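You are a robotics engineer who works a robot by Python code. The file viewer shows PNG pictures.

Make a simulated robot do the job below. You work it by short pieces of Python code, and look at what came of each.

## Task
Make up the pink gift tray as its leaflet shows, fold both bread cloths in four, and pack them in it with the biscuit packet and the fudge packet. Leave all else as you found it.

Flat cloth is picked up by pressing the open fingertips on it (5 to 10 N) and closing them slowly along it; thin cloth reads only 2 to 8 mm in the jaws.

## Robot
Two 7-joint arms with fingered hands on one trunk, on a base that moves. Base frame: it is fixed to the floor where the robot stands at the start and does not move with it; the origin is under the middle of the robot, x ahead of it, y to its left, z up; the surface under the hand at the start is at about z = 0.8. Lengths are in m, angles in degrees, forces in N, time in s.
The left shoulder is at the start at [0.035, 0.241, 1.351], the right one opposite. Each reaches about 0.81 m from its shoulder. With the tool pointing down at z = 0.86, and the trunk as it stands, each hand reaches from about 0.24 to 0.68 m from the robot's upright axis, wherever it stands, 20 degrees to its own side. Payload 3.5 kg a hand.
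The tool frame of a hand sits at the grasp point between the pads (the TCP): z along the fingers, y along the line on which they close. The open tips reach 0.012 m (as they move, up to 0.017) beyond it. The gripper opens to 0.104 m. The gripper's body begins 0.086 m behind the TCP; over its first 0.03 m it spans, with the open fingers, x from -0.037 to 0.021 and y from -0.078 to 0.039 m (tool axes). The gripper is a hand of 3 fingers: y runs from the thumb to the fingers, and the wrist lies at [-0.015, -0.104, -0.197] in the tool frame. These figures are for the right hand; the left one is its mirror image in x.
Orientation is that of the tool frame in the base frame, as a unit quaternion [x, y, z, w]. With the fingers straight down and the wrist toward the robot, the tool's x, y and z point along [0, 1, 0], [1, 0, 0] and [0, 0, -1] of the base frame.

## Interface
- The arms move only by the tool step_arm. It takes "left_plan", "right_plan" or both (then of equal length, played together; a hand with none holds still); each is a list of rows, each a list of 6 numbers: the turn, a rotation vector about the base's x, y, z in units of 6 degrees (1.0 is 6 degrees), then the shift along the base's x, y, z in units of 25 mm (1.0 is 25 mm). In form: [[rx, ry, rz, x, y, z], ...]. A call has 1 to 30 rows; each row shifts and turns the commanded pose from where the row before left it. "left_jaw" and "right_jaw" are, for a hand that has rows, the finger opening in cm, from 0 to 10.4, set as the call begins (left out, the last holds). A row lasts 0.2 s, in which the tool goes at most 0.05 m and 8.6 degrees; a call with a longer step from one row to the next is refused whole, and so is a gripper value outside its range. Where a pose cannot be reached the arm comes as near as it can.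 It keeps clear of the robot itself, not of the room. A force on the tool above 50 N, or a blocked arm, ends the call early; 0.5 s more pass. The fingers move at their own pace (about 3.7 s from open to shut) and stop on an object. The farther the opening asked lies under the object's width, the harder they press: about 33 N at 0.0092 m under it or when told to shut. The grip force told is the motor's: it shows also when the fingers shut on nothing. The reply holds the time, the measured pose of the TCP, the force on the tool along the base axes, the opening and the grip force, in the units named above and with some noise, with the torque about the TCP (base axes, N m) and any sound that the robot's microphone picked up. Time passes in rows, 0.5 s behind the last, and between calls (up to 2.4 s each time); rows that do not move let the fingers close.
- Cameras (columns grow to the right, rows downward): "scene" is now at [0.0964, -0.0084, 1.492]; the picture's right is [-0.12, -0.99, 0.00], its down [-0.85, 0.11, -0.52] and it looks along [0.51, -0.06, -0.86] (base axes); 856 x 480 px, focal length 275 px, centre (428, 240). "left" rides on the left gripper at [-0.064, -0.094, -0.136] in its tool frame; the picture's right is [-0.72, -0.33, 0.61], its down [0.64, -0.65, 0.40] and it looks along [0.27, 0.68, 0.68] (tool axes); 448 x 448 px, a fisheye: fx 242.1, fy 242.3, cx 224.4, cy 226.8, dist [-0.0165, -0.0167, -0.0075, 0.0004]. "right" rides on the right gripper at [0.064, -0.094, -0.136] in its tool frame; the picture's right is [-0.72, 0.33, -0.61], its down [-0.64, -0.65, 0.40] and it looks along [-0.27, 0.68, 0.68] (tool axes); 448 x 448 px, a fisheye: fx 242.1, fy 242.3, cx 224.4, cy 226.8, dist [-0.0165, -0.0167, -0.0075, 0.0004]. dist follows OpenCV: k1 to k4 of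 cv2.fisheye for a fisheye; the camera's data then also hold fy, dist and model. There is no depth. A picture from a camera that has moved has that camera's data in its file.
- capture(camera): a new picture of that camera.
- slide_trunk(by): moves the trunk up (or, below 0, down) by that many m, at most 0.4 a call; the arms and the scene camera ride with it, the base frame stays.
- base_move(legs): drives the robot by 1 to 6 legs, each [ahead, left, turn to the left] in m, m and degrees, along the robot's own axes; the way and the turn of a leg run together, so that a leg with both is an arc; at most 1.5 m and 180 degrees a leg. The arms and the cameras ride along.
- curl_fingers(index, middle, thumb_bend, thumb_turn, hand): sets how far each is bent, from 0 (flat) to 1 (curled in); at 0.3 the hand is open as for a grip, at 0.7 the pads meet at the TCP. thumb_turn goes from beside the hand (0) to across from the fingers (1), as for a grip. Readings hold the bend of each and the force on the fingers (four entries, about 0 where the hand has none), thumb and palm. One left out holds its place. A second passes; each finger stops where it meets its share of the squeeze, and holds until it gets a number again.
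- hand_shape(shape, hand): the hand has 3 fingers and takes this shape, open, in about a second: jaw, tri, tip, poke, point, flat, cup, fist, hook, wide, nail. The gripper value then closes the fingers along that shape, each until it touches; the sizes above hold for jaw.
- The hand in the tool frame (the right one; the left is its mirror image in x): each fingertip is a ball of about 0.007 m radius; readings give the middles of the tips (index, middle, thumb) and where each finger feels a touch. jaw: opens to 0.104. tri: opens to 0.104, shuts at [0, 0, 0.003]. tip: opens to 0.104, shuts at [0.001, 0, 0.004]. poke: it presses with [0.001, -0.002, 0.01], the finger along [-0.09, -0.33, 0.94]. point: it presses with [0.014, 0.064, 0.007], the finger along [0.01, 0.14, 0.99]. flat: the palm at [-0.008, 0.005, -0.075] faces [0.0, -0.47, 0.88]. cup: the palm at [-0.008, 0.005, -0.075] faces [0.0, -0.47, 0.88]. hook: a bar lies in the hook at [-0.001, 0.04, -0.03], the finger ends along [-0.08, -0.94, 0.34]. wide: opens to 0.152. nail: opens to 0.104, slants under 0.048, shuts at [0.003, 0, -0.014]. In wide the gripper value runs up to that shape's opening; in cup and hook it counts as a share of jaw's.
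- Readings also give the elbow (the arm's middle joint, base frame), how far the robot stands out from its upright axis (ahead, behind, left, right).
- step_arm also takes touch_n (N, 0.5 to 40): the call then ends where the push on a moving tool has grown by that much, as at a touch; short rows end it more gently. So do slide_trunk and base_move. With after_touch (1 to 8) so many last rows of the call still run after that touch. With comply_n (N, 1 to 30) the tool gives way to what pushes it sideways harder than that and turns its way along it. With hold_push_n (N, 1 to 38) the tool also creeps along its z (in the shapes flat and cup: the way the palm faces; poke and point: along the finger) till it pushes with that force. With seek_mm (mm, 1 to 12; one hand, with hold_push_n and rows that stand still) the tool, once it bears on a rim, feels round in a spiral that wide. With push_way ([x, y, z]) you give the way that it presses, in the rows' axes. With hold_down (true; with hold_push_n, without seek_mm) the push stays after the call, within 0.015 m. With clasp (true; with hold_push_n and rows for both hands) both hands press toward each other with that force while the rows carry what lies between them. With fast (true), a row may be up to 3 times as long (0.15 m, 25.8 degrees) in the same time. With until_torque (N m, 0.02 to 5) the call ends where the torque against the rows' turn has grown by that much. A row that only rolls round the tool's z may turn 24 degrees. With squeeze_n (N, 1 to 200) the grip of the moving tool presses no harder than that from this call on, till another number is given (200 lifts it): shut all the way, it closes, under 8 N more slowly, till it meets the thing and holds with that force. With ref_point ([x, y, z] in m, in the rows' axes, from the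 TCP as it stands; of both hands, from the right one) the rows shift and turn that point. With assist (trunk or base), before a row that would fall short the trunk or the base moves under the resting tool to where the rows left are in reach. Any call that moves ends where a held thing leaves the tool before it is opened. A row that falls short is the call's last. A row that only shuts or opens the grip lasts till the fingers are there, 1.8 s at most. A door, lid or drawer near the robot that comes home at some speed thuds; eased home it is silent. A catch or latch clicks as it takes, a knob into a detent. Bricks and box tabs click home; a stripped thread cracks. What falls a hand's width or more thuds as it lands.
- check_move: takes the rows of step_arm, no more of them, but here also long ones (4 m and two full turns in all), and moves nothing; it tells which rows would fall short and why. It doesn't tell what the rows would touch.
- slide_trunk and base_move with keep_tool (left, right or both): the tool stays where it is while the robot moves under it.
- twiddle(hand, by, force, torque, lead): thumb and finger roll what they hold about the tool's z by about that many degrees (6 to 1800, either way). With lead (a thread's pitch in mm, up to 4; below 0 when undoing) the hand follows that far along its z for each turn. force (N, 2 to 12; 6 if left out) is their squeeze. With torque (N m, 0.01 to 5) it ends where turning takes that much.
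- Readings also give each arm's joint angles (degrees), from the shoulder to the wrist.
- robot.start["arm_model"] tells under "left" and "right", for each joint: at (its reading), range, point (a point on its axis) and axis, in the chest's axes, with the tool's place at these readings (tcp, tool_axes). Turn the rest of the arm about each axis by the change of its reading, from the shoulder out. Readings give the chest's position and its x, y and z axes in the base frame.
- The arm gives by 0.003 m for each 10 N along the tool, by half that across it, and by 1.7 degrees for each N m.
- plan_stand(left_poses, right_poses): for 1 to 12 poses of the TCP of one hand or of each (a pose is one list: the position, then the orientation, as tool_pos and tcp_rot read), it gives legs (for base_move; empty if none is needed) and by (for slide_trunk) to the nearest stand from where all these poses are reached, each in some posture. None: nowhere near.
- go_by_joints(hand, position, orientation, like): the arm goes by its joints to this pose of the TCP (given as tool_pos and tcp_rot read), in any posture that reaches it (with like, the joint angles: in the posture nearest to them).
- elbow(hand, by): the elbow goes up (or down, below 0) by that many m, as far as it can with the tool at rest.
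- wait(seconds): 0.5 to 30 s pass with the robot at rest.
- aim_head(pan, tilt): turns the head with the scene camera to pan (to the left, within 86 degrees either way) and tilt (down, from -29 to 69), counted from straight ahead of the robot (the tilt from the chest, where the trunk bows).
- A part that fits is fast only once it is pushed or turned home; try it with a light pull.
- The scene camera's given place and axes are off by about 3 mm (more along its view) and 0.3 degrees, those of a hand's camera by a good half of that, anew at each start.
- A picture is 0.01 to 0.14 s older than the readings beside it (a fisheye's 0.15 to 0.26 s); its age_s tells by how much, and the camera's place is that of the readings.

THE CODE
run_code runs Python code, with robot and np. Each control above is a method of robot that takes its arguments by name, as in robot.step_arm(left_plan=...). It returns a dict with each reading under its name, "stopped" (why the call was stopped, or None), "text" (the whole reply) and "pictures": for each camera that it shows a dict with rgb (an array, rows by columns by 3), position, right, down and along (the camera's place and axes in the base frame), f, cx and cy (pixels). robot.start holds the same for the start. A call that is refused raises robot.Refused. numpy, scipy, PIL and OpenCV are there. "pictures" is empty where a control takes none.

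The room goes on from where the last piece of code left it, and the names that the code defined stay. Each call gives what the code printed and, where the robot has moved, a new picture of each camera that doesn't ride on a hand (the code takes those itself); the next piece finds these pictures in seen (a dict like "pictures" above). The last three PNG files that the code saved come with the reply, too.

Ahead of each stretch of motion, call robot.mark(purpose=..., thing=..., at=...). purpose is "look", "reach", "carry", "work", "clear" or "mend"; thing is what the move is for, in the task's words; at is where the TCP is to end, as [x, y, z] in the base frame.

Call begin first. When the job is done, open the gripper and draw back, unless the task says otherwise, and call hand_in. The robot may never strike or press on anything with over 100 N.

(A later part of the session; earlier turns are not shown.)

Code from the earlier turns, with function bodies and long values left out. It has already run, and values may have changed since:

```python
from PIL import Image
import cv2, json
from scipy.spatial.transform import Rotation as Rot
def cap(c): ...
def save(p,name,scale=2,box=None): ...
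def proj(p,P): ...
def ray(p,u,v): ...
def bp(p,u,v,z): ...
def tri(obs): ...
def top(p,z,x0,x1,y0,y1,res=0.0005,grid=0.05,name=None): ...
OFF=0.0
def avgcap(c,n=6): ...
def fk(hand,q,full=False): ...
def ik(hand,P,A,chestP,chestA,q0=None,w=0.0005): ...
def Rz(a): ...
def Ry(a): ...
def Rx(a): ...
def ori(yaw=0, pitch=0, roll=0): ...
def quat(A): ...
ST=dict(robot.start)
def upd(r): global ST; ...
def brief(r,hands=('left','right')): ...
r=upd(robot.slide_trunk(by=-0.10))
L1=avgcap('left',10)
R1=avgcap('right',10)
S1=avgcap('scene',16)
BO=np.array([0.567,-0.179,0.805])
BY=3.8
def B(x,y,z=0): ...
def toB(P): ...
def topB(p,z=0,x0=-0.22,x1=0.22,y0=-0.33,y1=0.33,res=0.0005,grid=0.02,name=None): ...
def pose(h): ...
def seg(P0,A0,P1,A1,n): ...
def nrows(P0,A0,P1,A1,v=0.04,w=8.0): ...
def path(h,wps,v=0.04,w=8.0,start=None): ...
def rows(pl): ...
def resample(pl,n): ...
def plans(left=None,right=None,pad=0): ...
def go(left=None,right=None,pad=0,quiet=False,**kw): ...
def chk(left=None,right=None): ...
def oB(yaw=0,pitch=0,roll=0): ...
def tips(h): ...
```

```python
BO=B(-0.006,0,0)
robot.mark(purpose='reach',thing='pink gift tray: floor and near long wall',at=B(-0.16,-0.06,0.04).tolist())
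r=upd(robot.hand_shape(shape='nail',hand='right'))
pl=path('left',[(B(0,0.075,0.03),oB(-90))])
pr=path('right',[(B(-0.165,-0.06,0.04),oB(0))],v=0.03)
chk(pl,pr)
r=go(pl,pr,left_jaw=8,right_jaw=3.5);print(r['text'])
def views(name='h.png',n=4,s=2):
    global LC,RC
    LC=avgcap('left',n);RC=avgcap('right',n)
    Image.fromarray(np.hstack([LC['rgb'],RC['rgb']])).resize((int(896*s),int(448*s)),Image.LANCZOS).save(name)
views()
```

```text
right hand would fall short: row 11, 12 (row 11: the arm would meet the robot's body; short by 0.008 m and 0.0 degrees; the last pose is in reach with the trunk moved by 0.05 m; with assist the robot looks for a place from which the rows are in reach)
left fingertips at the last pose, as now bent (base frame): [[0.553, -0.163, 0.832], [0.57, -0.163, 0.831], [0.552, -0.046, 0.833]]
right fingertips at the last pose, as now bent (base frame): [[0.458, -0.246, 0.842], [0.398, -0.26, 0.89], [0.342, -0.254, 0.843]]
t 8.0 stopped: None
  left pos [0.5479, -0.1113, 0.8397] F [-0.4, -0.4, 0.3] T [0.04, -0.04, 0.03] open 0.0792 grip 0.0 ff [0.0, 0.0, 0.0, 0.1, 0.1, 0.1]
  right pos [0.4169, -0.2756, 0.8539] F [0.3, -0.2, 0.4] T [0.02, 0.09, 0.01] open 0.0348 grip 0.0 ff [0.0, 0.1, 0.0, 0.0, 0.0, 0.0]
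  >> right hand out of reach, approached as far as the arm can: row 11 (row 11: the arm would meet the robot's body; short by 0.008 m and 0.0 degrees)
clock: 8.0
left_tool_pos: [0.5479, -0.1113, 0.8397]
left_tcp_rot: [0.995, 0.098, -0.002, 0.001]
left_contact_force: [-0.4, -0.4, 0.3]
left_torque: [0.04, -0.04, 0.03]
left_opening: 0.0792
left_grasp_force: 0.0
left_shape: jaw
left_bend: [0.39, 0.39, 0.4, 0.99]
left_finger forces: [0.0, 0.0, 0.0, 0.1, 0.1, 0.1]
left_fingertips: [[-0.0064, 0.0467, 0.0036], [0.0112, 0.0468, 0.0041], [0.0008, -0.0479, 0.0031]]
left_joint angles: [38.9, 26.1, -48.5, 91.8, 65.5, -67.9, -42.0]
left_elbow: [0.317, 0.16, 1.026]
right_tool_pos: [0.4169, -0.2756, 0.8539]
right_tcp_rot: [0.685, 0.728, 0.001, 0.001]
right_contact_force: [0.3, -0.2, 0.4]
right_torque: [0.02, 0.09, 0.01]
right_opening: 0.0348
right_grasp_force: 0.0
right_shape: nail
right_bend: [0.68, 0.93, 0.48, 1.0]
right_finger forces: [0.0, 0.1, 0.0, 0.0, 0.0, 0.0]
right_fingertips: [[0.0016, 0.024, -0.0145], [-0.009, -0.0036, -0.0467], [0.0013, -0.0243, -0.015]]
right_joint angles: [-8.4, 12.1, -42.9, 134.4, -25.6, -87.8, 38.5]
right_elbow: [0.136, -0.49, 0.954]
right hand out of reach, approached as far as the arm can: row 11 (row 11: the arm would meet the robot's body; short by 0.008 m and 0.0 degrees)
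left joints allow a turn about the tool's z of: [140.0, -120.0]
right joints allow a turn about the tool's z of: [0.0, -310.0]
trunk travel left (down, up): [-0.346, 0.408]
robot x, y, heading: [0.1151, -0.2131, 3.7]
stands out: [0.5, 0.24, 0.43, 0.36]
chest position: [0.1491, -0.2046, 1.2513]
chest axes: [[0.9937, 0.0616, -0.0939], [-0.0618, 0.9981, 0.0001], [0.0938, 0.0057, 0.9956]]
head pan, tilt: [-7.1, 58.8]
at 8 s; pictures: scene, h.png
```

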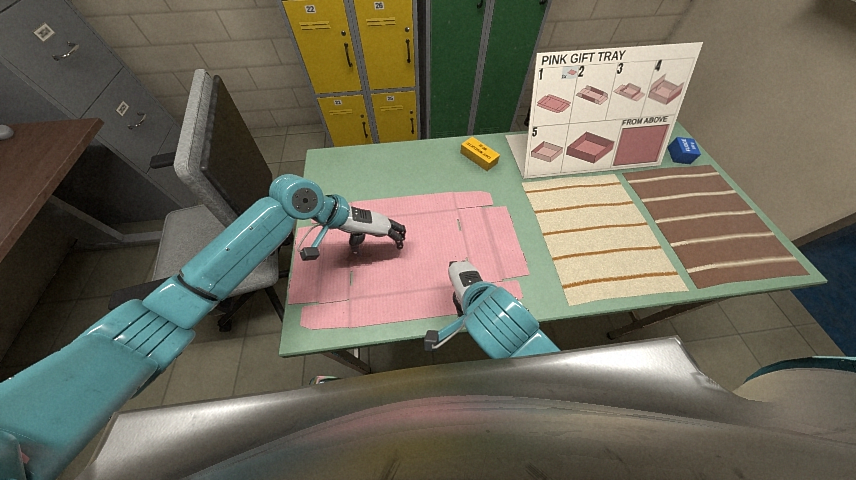

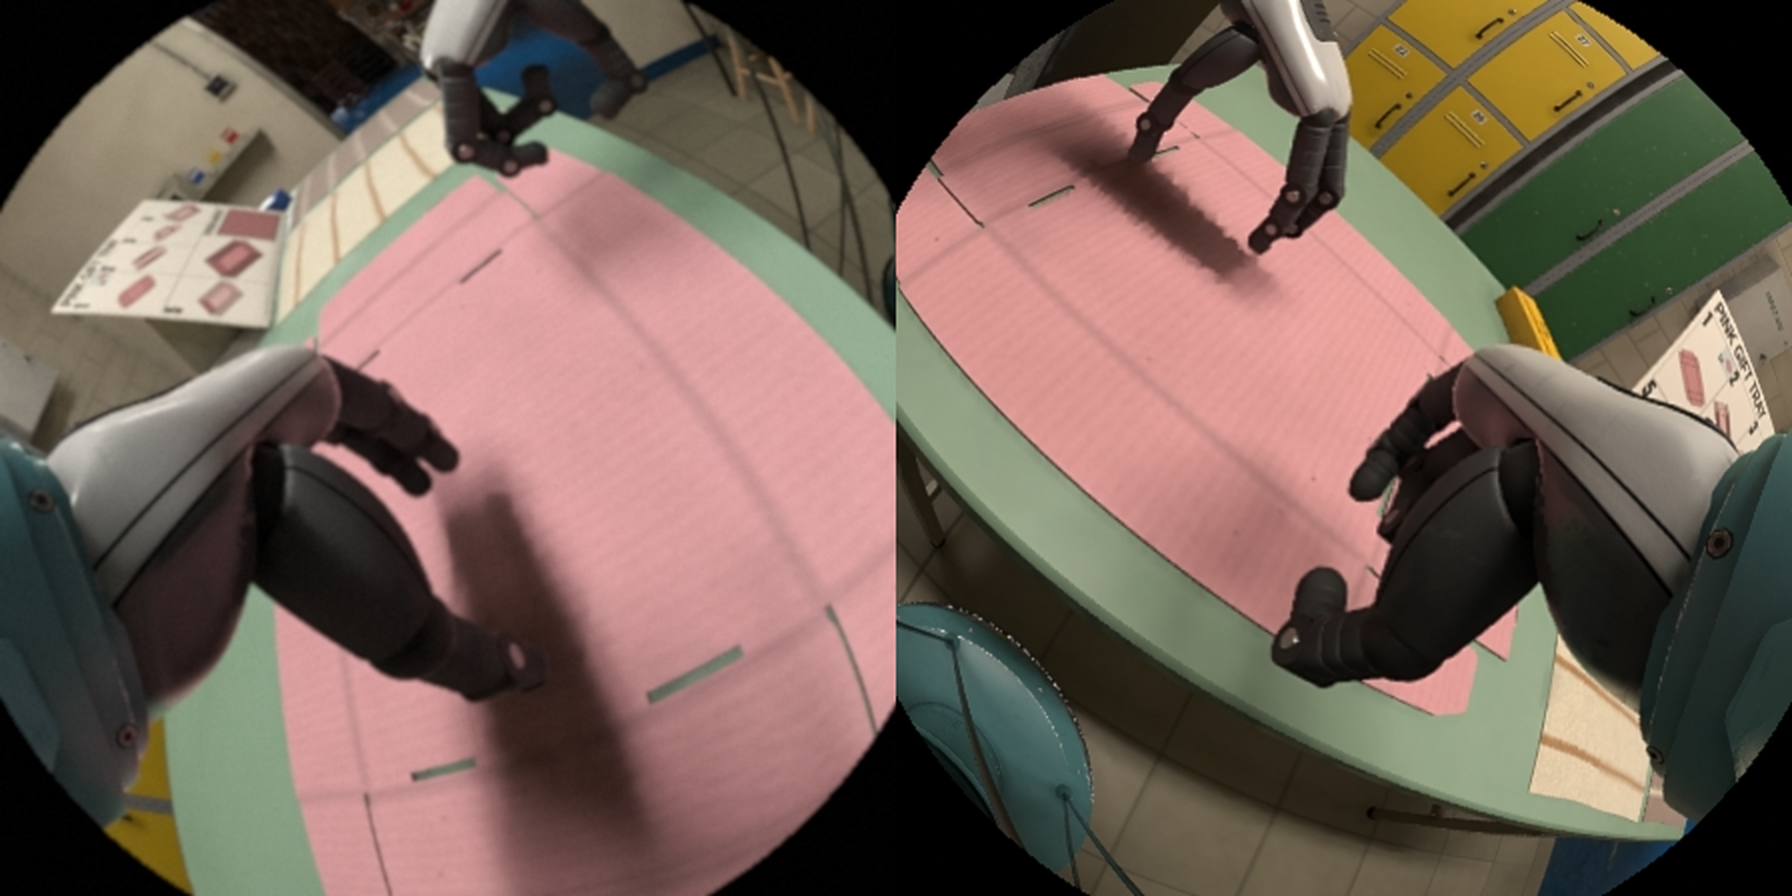

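```python
def virt(p,target,fov=0.2,size=900,up=(0,0,1),name=None):
    # pinhole view from the camera's place, centred on target; fov = width in m at the target
    c=p['position'];d=np.array(target)-c;D=np.linalg.norm(d);d/=D
    rt=np.cross(d,up);rt/=np.linalg.norm(rt);dn=np.cross(d,rt);f=size*D/fov
    u,v=np.meshgrid(np.arange(size)-size/2,np.arange(size)-size/2)
    W=c+d+u[...,None]/f*rt+v[...,None]/f*dn
    uv=proj(p,W).astype(np.float32)
    im=cv2.remap(p['rgb'],uv[...,0]-OFF,uv[...,1]-OFF,cv2.INTER_CUBIC)
    q=dict(rgb=im,position=c,right=rt,down=dn,along=d,f=f,cx=size/2,cy=size/2)
    if name: Image.fromarray(im).save(name)
    return q
def gam(im,g=0.55): return (255*(im/255.)**g).astype(np.uint8)
LC=avgcap('left',12);RC=avgcap('right',12);S2=avgcap('scene',12)
P,A=pose('right')
q=virt(LC,P+A@np.array([0,0,-0.03]),0.18);im=gam(q['rgb'])
q2=virt(RC,P+A@np.array([0,0,-0.02]),0.12);im2=gam(q2['rgb'])
for t in ST['right_fingertips']+[[0,0,0]]:
    for qq,ii in((q,im),(q2,im2)):
        u,v=proj(qq,P+A@np.array(t));cv2.circle(ii,(int(u),int(v)),4,(0,255,0),-1)
Image.fromarray(np.hstack([im,im2])).save('a.png')
```

```text
at 8 s; pictures: a.png
```

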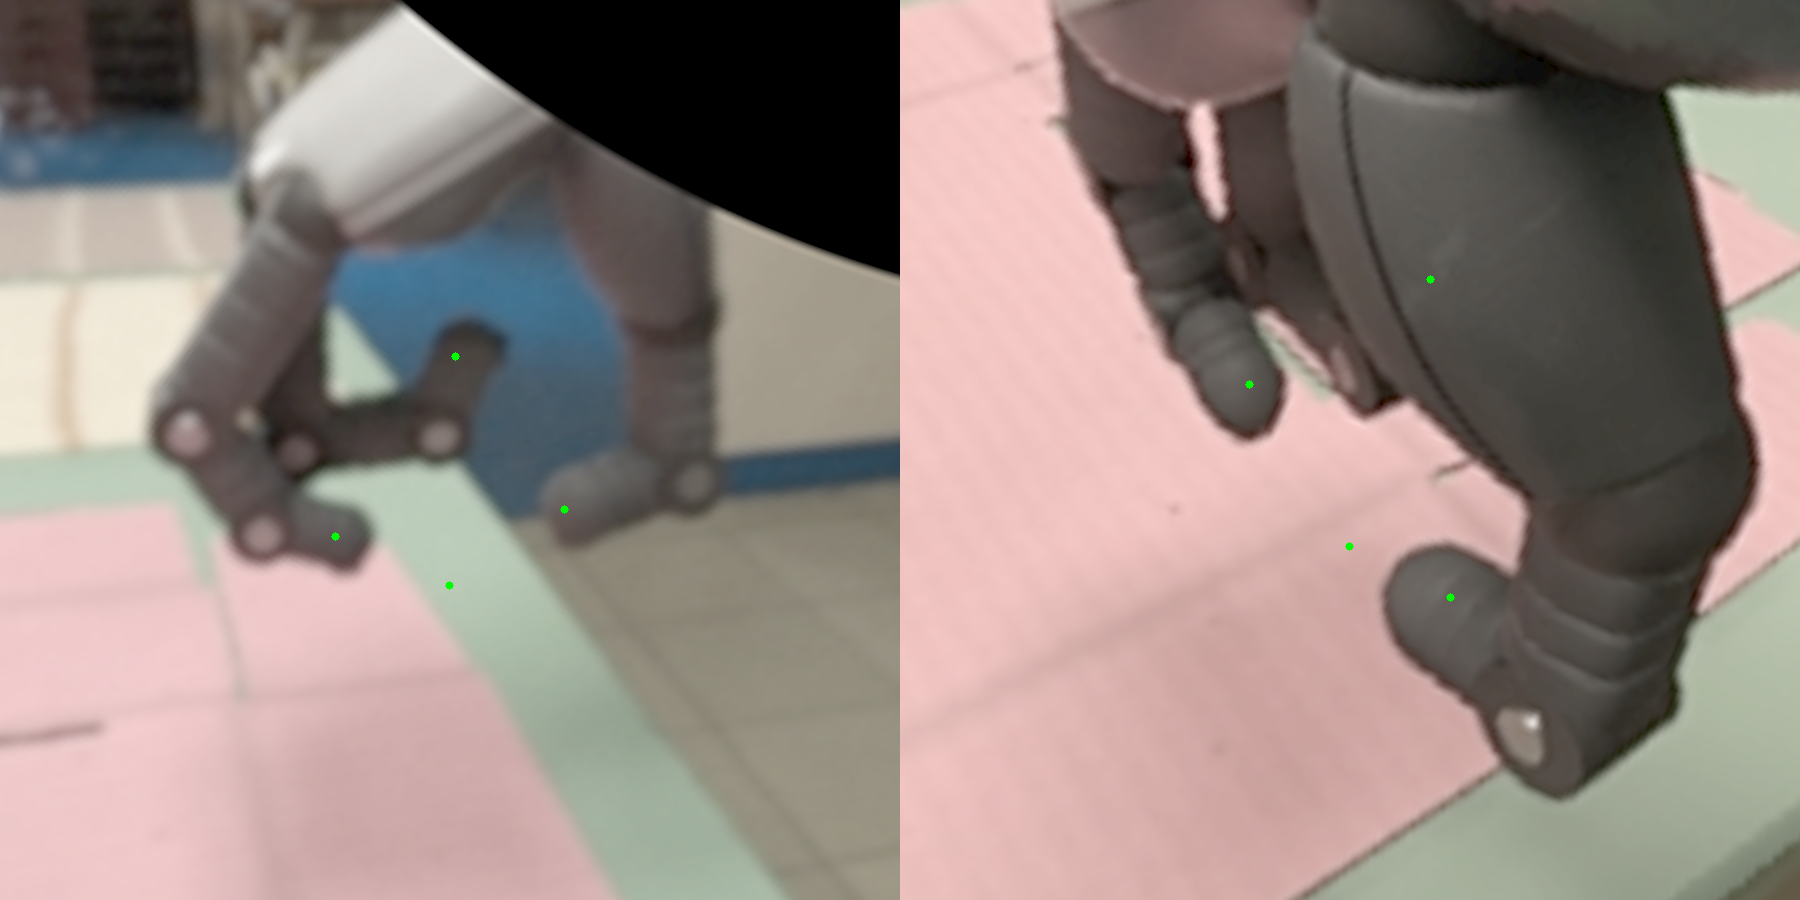

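```python
pl=path('left',[(B(0,0.075,0.02),oB(-90))])
for yaw,Y in [(0,-0.09),(0,-0.11),(15,-0.09)]:
    pr=path('right',[(B(-0.156,Y,0.02),oB(yaw),0.015),(B(-0.163,Y,0.0),None,0.01),(B(-0.163,Y,-0.008),None,0.01)])
    print(yaw,Y);chk(None,pr)
```

```text
0 -0.09
every row is in reach
right fingertips at the last pose, as now bent (base frame): [[0.428, -0.276, 0.811], [0.401, -0.289, 0.844], [0.379, -0.28, 0.812]]
0 -0.11
every row is in reach
right fingertips at the last pose, as now bent (base frame): [[0.429, -0.296, 0.811], [0.402, -0.309, 0.844], [0.38, -0.3, 0.812]]
15 -0.09
every row is in reach
right fingertips at the last pose, as now bent (base frame): [[0.426, -0.27, 0.811], [0.403, -0.29, 0.844], [0.38, -0.286, 0.812]]
at 8 s; pictures: scene
```

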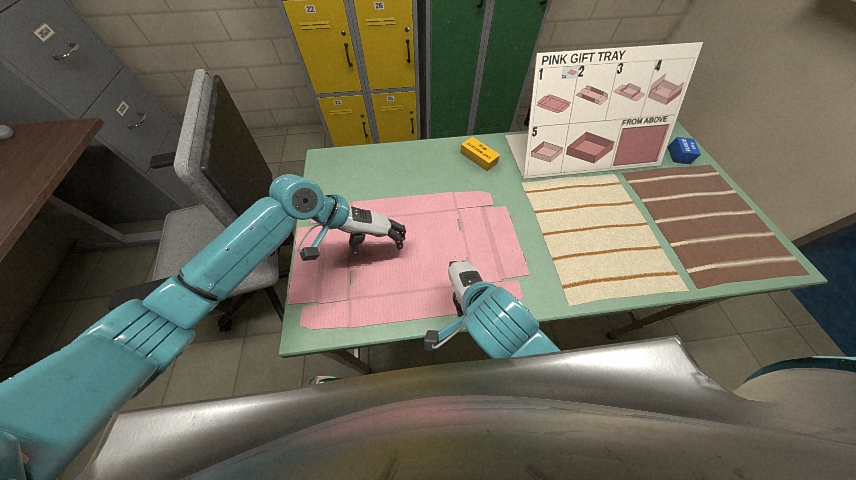

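```python
def at(p,A,off): return np.array(p)-A@np.array(off)
TH=np.array(ST['right_fingertips'][2])
An=oB(0,-5)
pl=path('left',[(B(0,0.075,0.02),oB(-90))])
pr=path('right',[(at(B(-0.180,-0.09,0.035),An,TH),An,0.015),(at(B(-0.187,-0.09,0.018),An,TH),An,0.01)])
r=robot.check_move(**plans(pl,pr));print(r['text'])
if 'every row' in r['text']:
    go(pl,pr)
    robot.mark(purpose='work',thing='pink gift tray: hold its floor down',at=B(0,0.075,0.01).tolist())
    r=upd(robot.step_arm(left_plan=[[0]*6]*5,hold_push_n=10,hold_down=True));brief(r);print(tips('left'))
    r=upd(robot.curl_fingers(index=0.85,hand='right'));print(r['right_fingertips'],r['right_bend'],r['right_shape'])
    print(tips('right'))
    views()
```

```text
every row is in reach
left fingertips at the last pose, as now bent (base frame): [[0.553, -0.152, 0.821], [0.57, -0.151, 0.822], [0.552, -0.057, 0.823]]
right fingertips at the last pose, as now bent (base frame): [[0.428, -0.277, 0.818], [0.404, -0.29, 0.853], [0.379, -0.281, 0.823]]
t 9.5 stopped: None
  left pos [0.5554, -0.1052, 0.826] F [-0.4, -0.2, 0.5] T [0.05, -0.06, 0.03] open 0.0792 grip 0.0 ff [0.1, 0.0, 0.0, 0.0, 0.0, 0.1]
  right pos [0.4028, -0.2816, 0.8059] F [0.1, 0.3, 0.3] T [-0.06, 0.02, 0.0] open 0.0348 grip 0.1 ff [0.0, 0.0, 0.0, 0.1, 0.1, 0.0]
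t 10.7 stopped: None
  left pos [0.5565, -0.106, 0.8139] F [-2.3, 0.0, 11.5] T [0.05, -0.03, -0.01] open 0.0786 grip 0.0 ff [0.0, 6.0, 0.0, 0.0, 4.8, 0.0]
  right pos [0.4024, -0.2815, 0.8062] F [0.1, 0.2, 0.2] T [-0.04, 0.01, 0.02] open 0.0348 grip 0.1 ff [0.0, 0.0, 0.1, 0.0, 0.0, 0.0]
  >> left_mean force: [-0.52, 0.12, 3.32]
  >> right_mean force: [0.32, 0.27, 0.15]
[[-0.006   0.0268  0.0057]
 [ 0.0107  0.0274  0.005 ]
 [ 0.0012  0.1214  0.0053]]
[[0.0037, -0.0152, -0.026], [-0.009, -0.0036, -0.0467], [0.0013, -0.0243, -0.015]] [0.85, 0.93, 0.48, 1.0] fingers
[[-0.1779 -0.0879  0.0284]
 [-0.1645 -0.1005  0.048 ]
 [-0.1879 -0.0903  0.0182]]
at 12 s; pictures: scene, h.png
```

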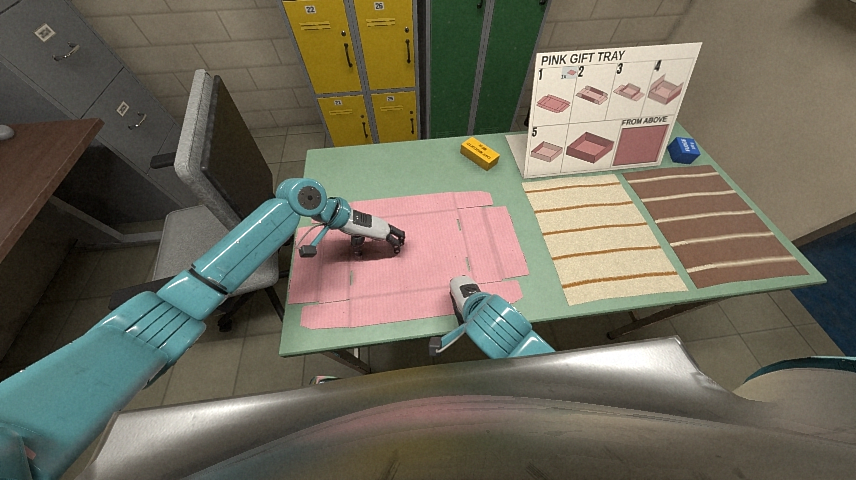

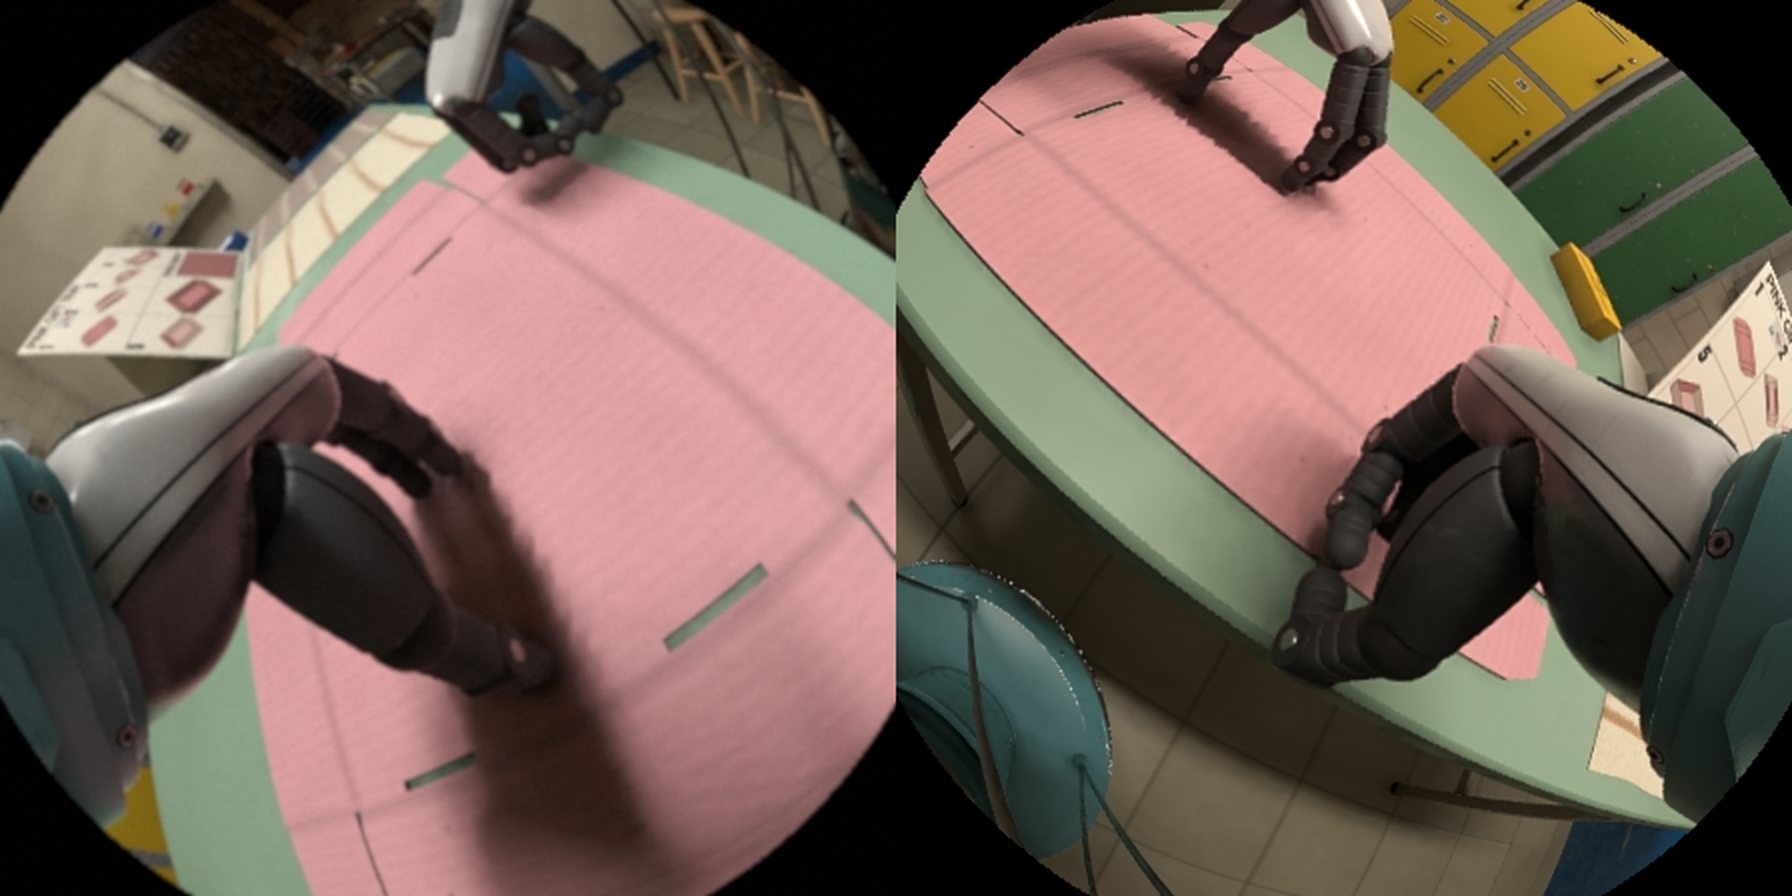

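```python
BO[2]=0.803
LC=avgcap('left',12);RC=avgcap('right',12)
P,A=pose('right')
q=virt(LC,P+A@np.array([0,0,-0.03]),0.18);im=gam(q['rgb'])
q2=virt(RC,P+A@np.array([0,0,-0.02]),0.12);im2=gam(q2['rgb'])
for t in ST['right_fingertips']+[[0,0,0]]:
    for qq,ii in((q,im),(q2,im2)):
        u,v=proj(qq,P+A@np.array(t));cv2.circle(ii,(int(u),int(v)),4,(0,255,0),-1)
Image.fromarray(np.hstack([im,im2])).save('a.png')
topB(RC,name='b.png',x0=-0.22,x1=0.0,y0=-0.26,y1=0.1,res=0.00025,grid=0.01);
```

```text
at 12 s; pictures: a.png, b.png
```

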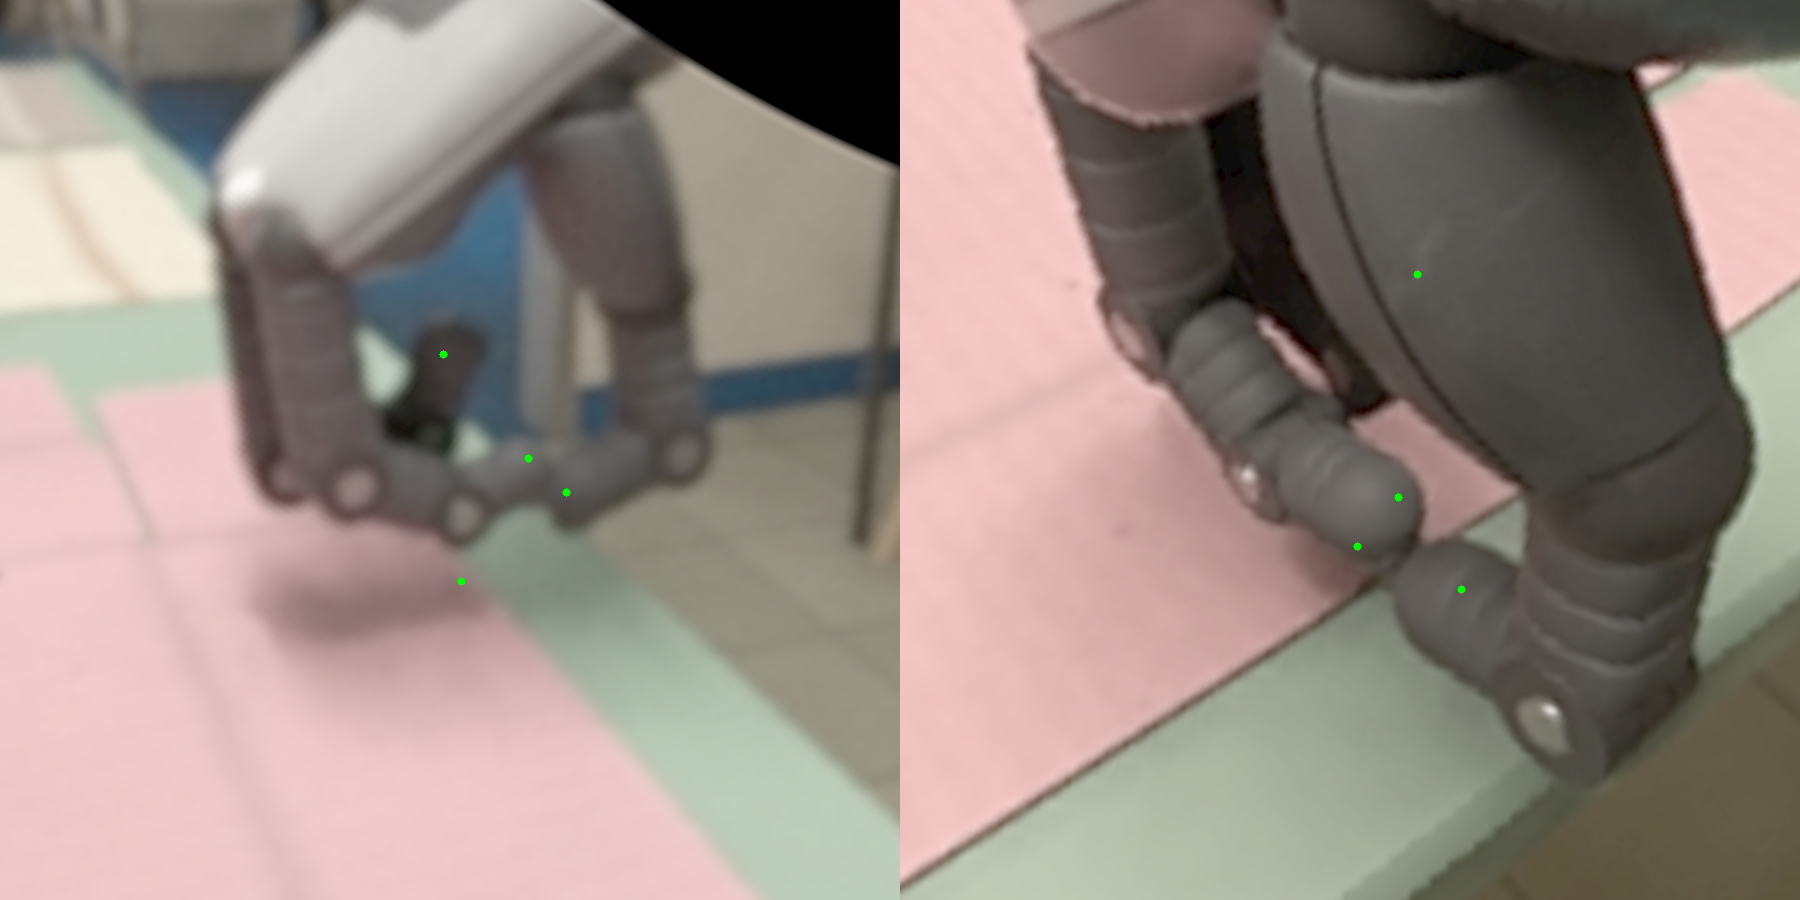

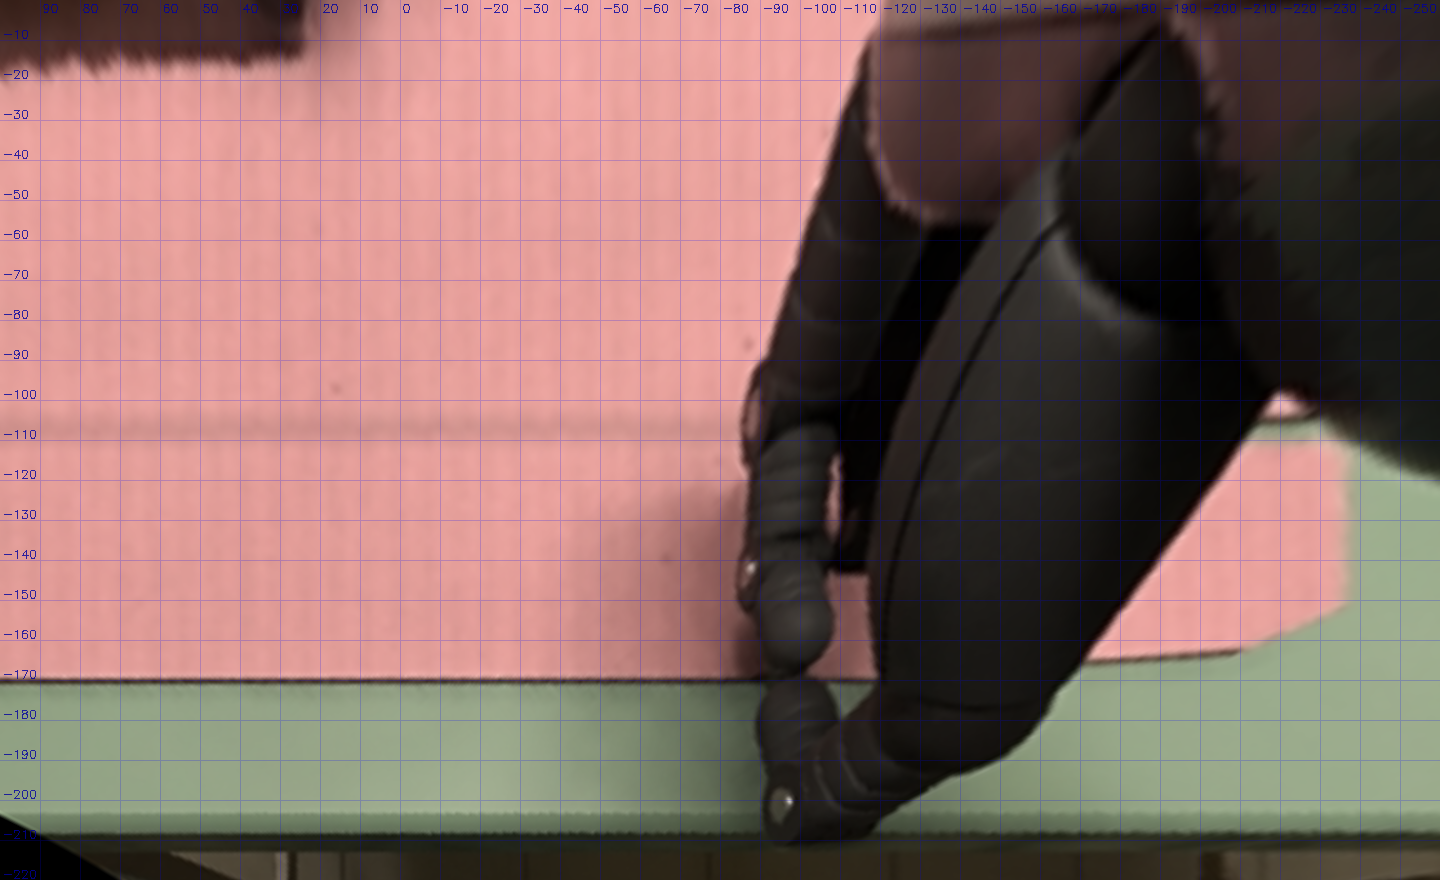

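```python
for n,a,b in [('PIP',(355,488),(228,340)),('DIP',(463,513),(347,478)),('thumbIP',(680,455),(645,718))]:
    X,e=tri([(q,*a),(q2,*b)]);print(n,toB(X).round(4),(A.T@(X-P)).round(4),np.round(e,4))
    # on plane x_tool=0.009
    for qq,uv in((q,a),(q2,b)):
        d=A.T@ray(qq,*uv);c=A.T@(qq['position']-P);t=(0.010-c[0])/d[0];print('   ',(c+t*d).round(4))
for n,a in [('MCP',(275,235)),('midPIP',(288,480)),('thumb bottom',(570,527)),('itip',(528,458)),('ttip',(566,492))]:
    x0={'MCP':0.008,'midPIP':-0.004}.get(n,0.002)
    d=A.T@ray(q,*a);c=A.T@(q['position']-P);t=(x0-c[0])/d[0];print(n,(c+t*d).round(4))
```

```text
PIP [-0.1377 -0.0743  0.0349] [ 0.0171  0.0245 -0.0339] [0.0008 0.0008]
    [ 0.01    0.0231 -0.0314]
    [ 0.01    0.0432 -0.0169]
DIP [-0.16   -0.0773  0.0253] [ 0.0142  0.003  -0.0224] [0.0005 0.0005]
    [ 0.01    0.0019 -0.0207]
    [ 0.01    0.0114 -0.0121]
thumbIP [-0.2097 -0.0826  0.0286] [ 0.0091 -0.0467 -0.0214] [0. 0.]
    [ 0.01   -0.0463 -0.0218]
    [ 0.01   -0.0475 -0.0232]
MCP [ 0.008   0.0316 -0.0818]
midPIP [-0.004   0.0326 -0.0297]
thumb bottom [ 0.002  -0.0243 -0.0074]
itip [ 0.002  -0.0159 -0.0253]
ttip [ 0.002  -0.0238 -0.0156]
at 12 s; pictures: none, as the robot has not moved
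```

```python
robot.mark(purpose='reach',thing='pink gift tray: near long wall',at=at(B(-0.187,-0.09,0.005),An,TH).tolist())
pr=path('right',[(at(B(-0.187,-0.09,0.009),An,TH),An,0.006),(at(B(-0.187,-0.09,0.001),An,TH),An,0.002)])
r=go(None,pr,touch_n=3);print(tips('right'));print(r['text'][-600:])
```

```text
t 14.0 stopped: stopped in row 6 (right hand): the force on the tool changed by as much as was asked; the commanded pose now lies on the row's line, as far along as the tool got
  right pos [0.4033, -0.2818, 0.7906] F [0.0, -0.1, 1.1] T [-0.03, 0.04, 0.0] open 0.0 grip 0.2 ff [0.0, 0.0, 0.0, 0.0, 1.0, 0.0]
[[-0.1773 -0.0879  0.0152]
 [-0.1637 -0.1008  0.0344]
 [-0.1871 -0.0905  0.0046]]
 [-10.6, 14.4, -40.8, 125.0, -21.1, -79.6, 41.8]
right_elbow: [0.127, -0.504, 0.958]
right joints allow a turn about the tool's z of: [20.0, -300.0]
trunk travel left (down, up): [-0.346, 0.408]
robot x, y, heading: [0.1151, -0.2131, 3.7]
stands out: [0.51, 0.24, 0.42, 0.37]
chest position: [0.1483, -0.2048, 1.2516]
chest axes: [[0.9937, 0.0616, -0.0932], [-0.0618, 0.9981, 0.0002], [0.093, 0.0055, 0.9957]]
head pan, tilt: [-7.1, 58.8]
stopped in row 6 (right hand): the force on the tool changed by as much as was asked; the commanded pose now lies on the row's line, as far along as the tool got
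at 14 s; pictures: scene
```

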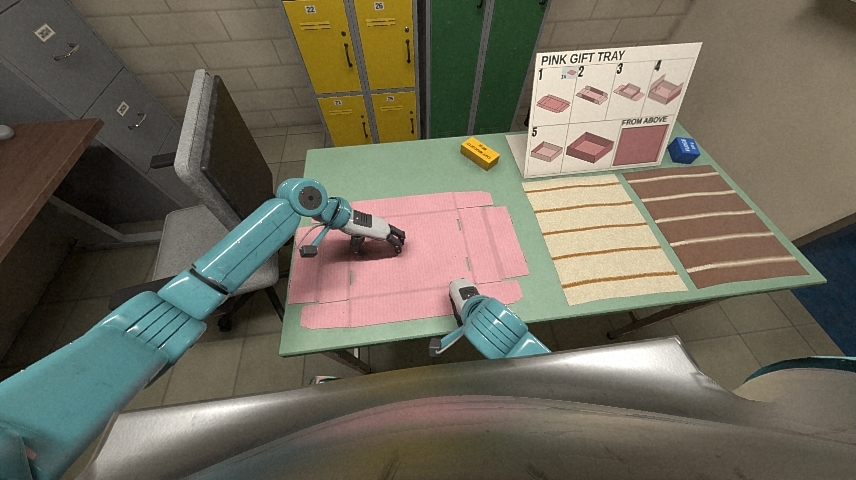

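```python
robot.mark(purpose='work',thing='pink gift tray: fold the near long wall up',at=at(B(-0.075,-0.09,0.055),An,TH).tolist())
P,A=pose('right')
pr=path('right',[(P+Rz(BY)@np.array([0.002,0,-0.0006]),None,0.002),(P+Rz(BY)@np.array([0.0125,0,-0.0006]),None,0.002)])
r=go(None,pr,touch_n=6);print(tips('right'))
def closeup(h='right',off=(0,0,-0.02),fov=(0.18,0.12),name='a.png',n=6):
    global LC,RC
    LC=avgcap('left',n);RC=avgcap('right',n)
    P,A=pose(h);T=P+A@np.array(off)
    f=fov if h=='right' else fov[::-1]
    q=virt(LC,T,f[0]);q2=virt(RC,T,f[1])
    Image.fromarray(np.hstack([gam(q['rgb'],0.7),gam(q2['rgb'],0.7)])).save(name)
    return q,q2
closeup();
```

```text
t 16.0 stopped: None
  right pos [0.4155, -0.2802, 0.7904] F [-0.6, 0.9, 2.1] T [-0.08, 0.05, -0.05] open 0.0 grip 1.1 ff [0.0, 0.1, 0.1, 0.0, 2.9, 0.0]
[[-0.1651 -0.0871  0.015 ]
 [-0.1514 -0.1     0.0342]
 [-0.1748 -0.0898  0.0044]]
at 16 s; pictures: scene, a.png
```

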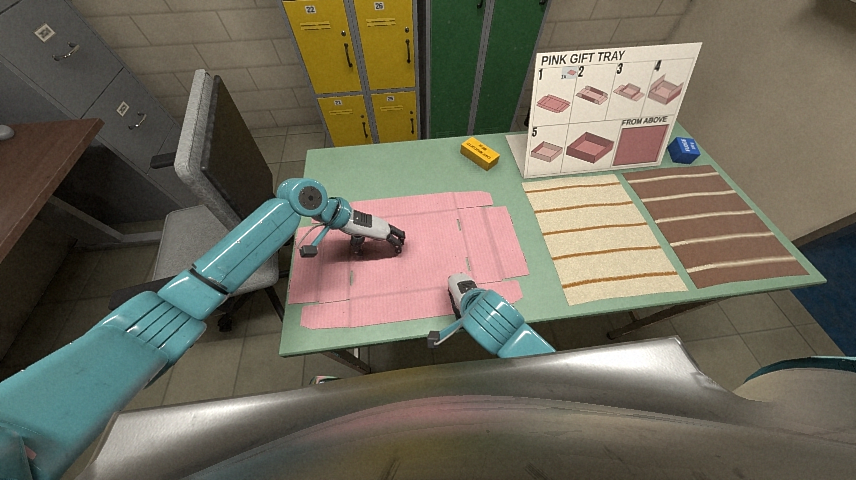

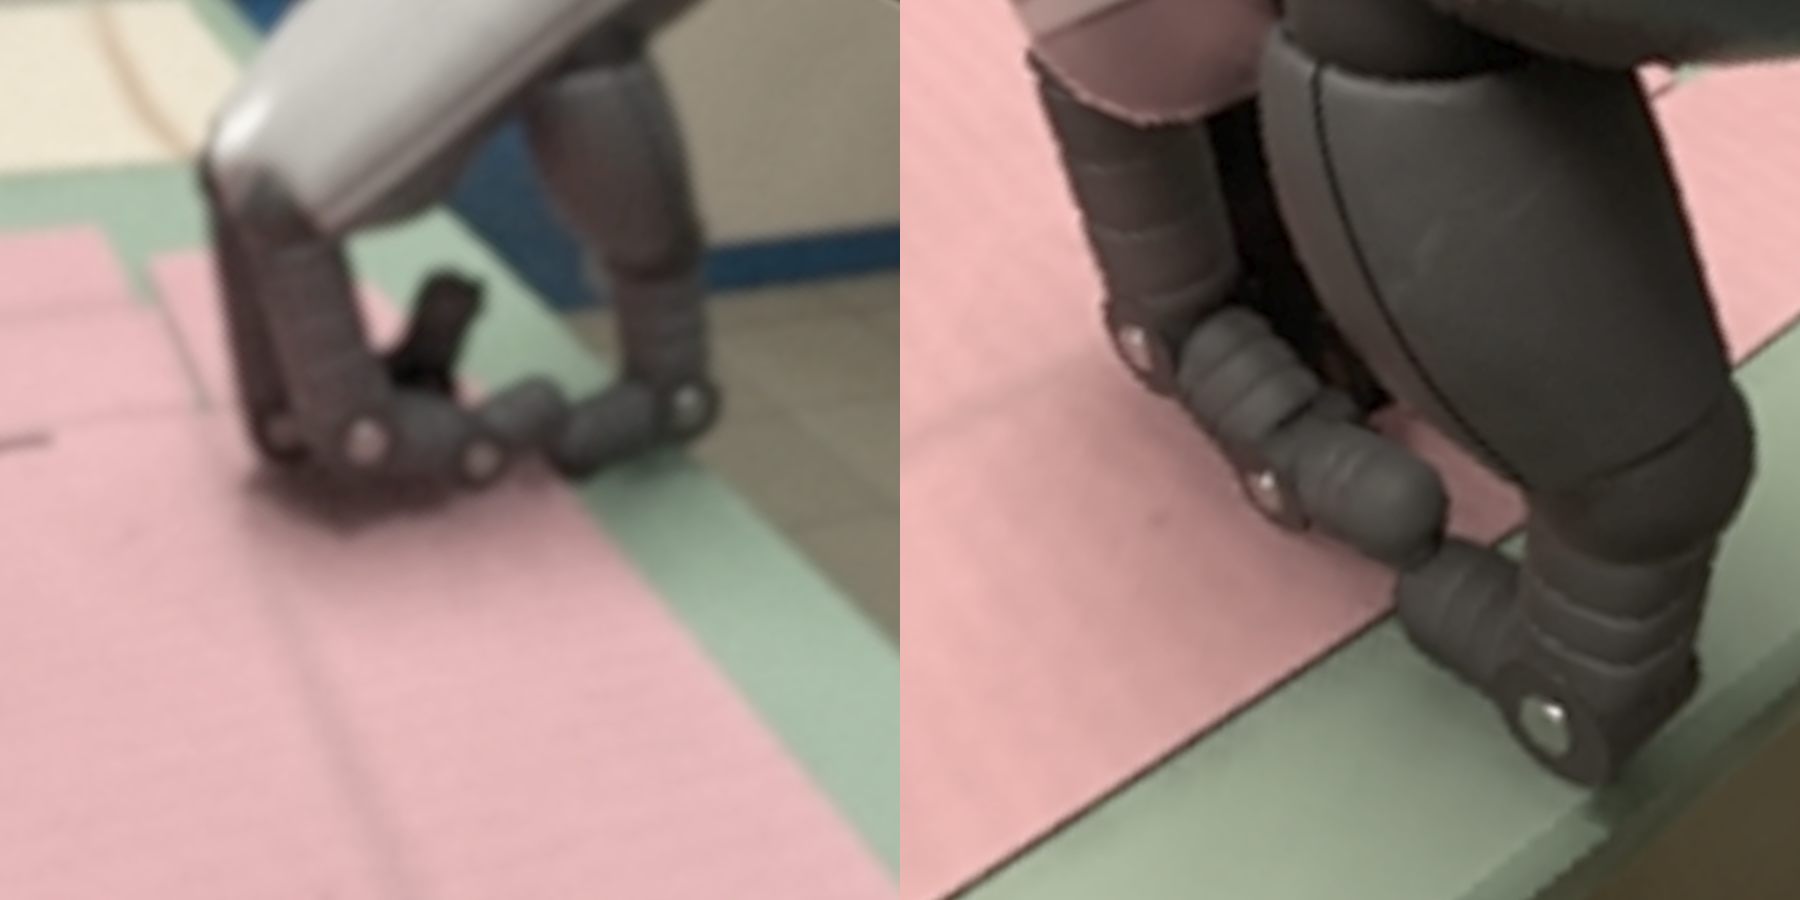

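```python
r=upd(robot.step_arm(right_plan=[np.r_[0,0,0,Rz(BY)@np.array([0.001,0,0])/0.025].tolist()]*5,touch_n=4));brief(r);print(tips('right'),r['right_bend'])
closeup();
```

```text
t 17.5 stopped: stopped in row 5 (right hand): the force on the tool changed by as much as was asked; the commanded pose now lies on the row's line, as far along as the tool got
  left pos [0.5567, -0.1063, 0.814] F [0.1, -1.3, 9.8] T [0.3, 0.01, 0.03] open 0.0766 grip 0.5 ff [0.1, 2.8, 0.0, 0.1, 6.5, 0.0]
  right pos [0.4174, -0.2804, 0.7906] F [-0.5, 0.1, 0.2] T [-0.03, -0.04, -0.03] open 0.0 grip 0.0 ff [0.1, 0.1, 0.0, 0.0, 0.5, 0.1]
[[-0.1632 -0.0874  0.0152]
 [-0.1495 -0.1003  0.0344]
 [-0.1745 -0.0909  0.0044]] [0.85, 0.93, 0.47, 1.0]
at 17 s; pictures: scene, a.png
```

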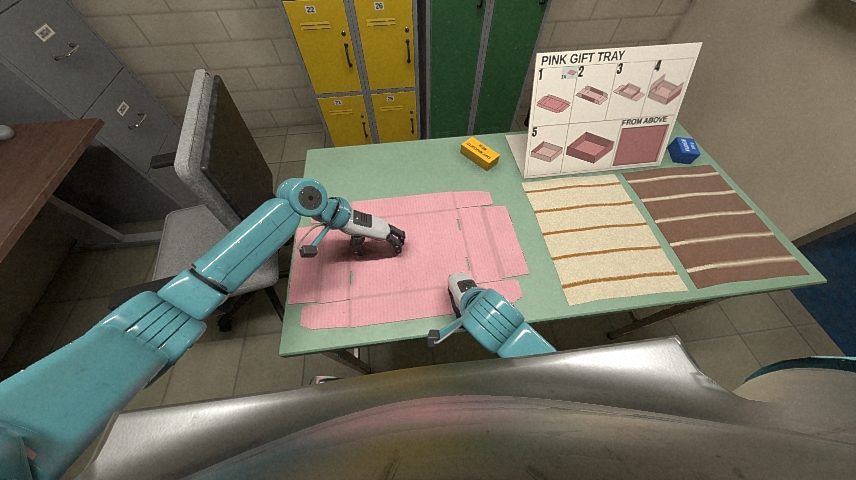

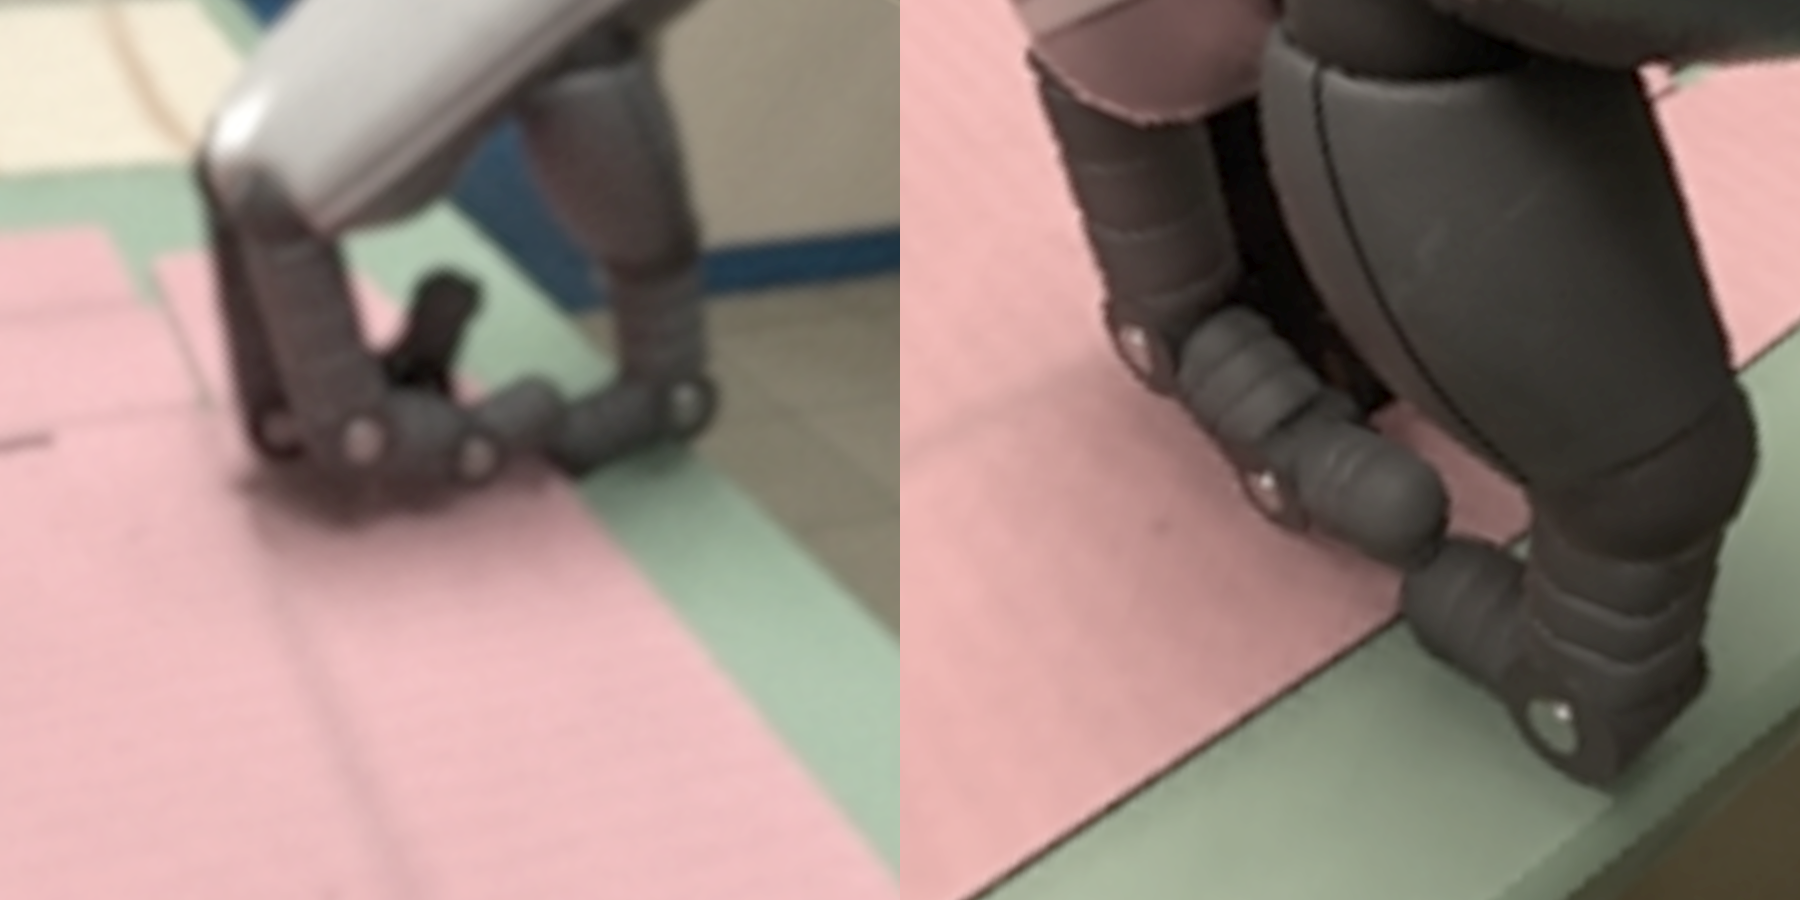

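```python
P,A=pose('right')
p0=toB(P+A@TH);print(p0)
hx=-0.107;R_=np.hypot(p0[0]-hx,p0[2]);a0=np.degrees(np.arctan2(p0[2],hx-p0[0]));print(R_,a0)
def arcN(R,a,Y): return B(hx-R*np.cos(np.radians(a)),Y,R*np.sin(np.radians(a)))
w=[(at(arcN(R_-0.002,a0,p0[1]),A,TH),A,0.002)]+[(at(arcN(R_-0.0025,a0+d,p0[1]),A,TH),A,0.003) for d in (4,8,12,16)]
r=go(None,path('right',w),pad=2);print(tips('right'),r['right_bend'])
closeup();
```

```text
[-0.17290997 -0.09002441  0.00464055]
0.06607313615272017 4.027400404013474
t 19.7 stopped: None
  right pos [0.4239, -0.28, 0.807] F [0.1, 0.3, 0.1] T [-0.05, 0.03, -0.03] open 0.0 grip 0.1 ff [0.0, 0.0, 0.1, 0.1, 0.1, 0.1]
  >> left_mean force: [0.44, -0.84, 9.63]
  >> right_mean force: [-0.08, 0.26, -0.35]
[[-0.1567 -0.0875  0.0316]
 [-0.143  -0.1004  0.0508]
 [-0.168  -0.091   0.0208]] [0.85, 0.93, 0.47, 1.0]
at 20 s; pictures: scene, a.png
```

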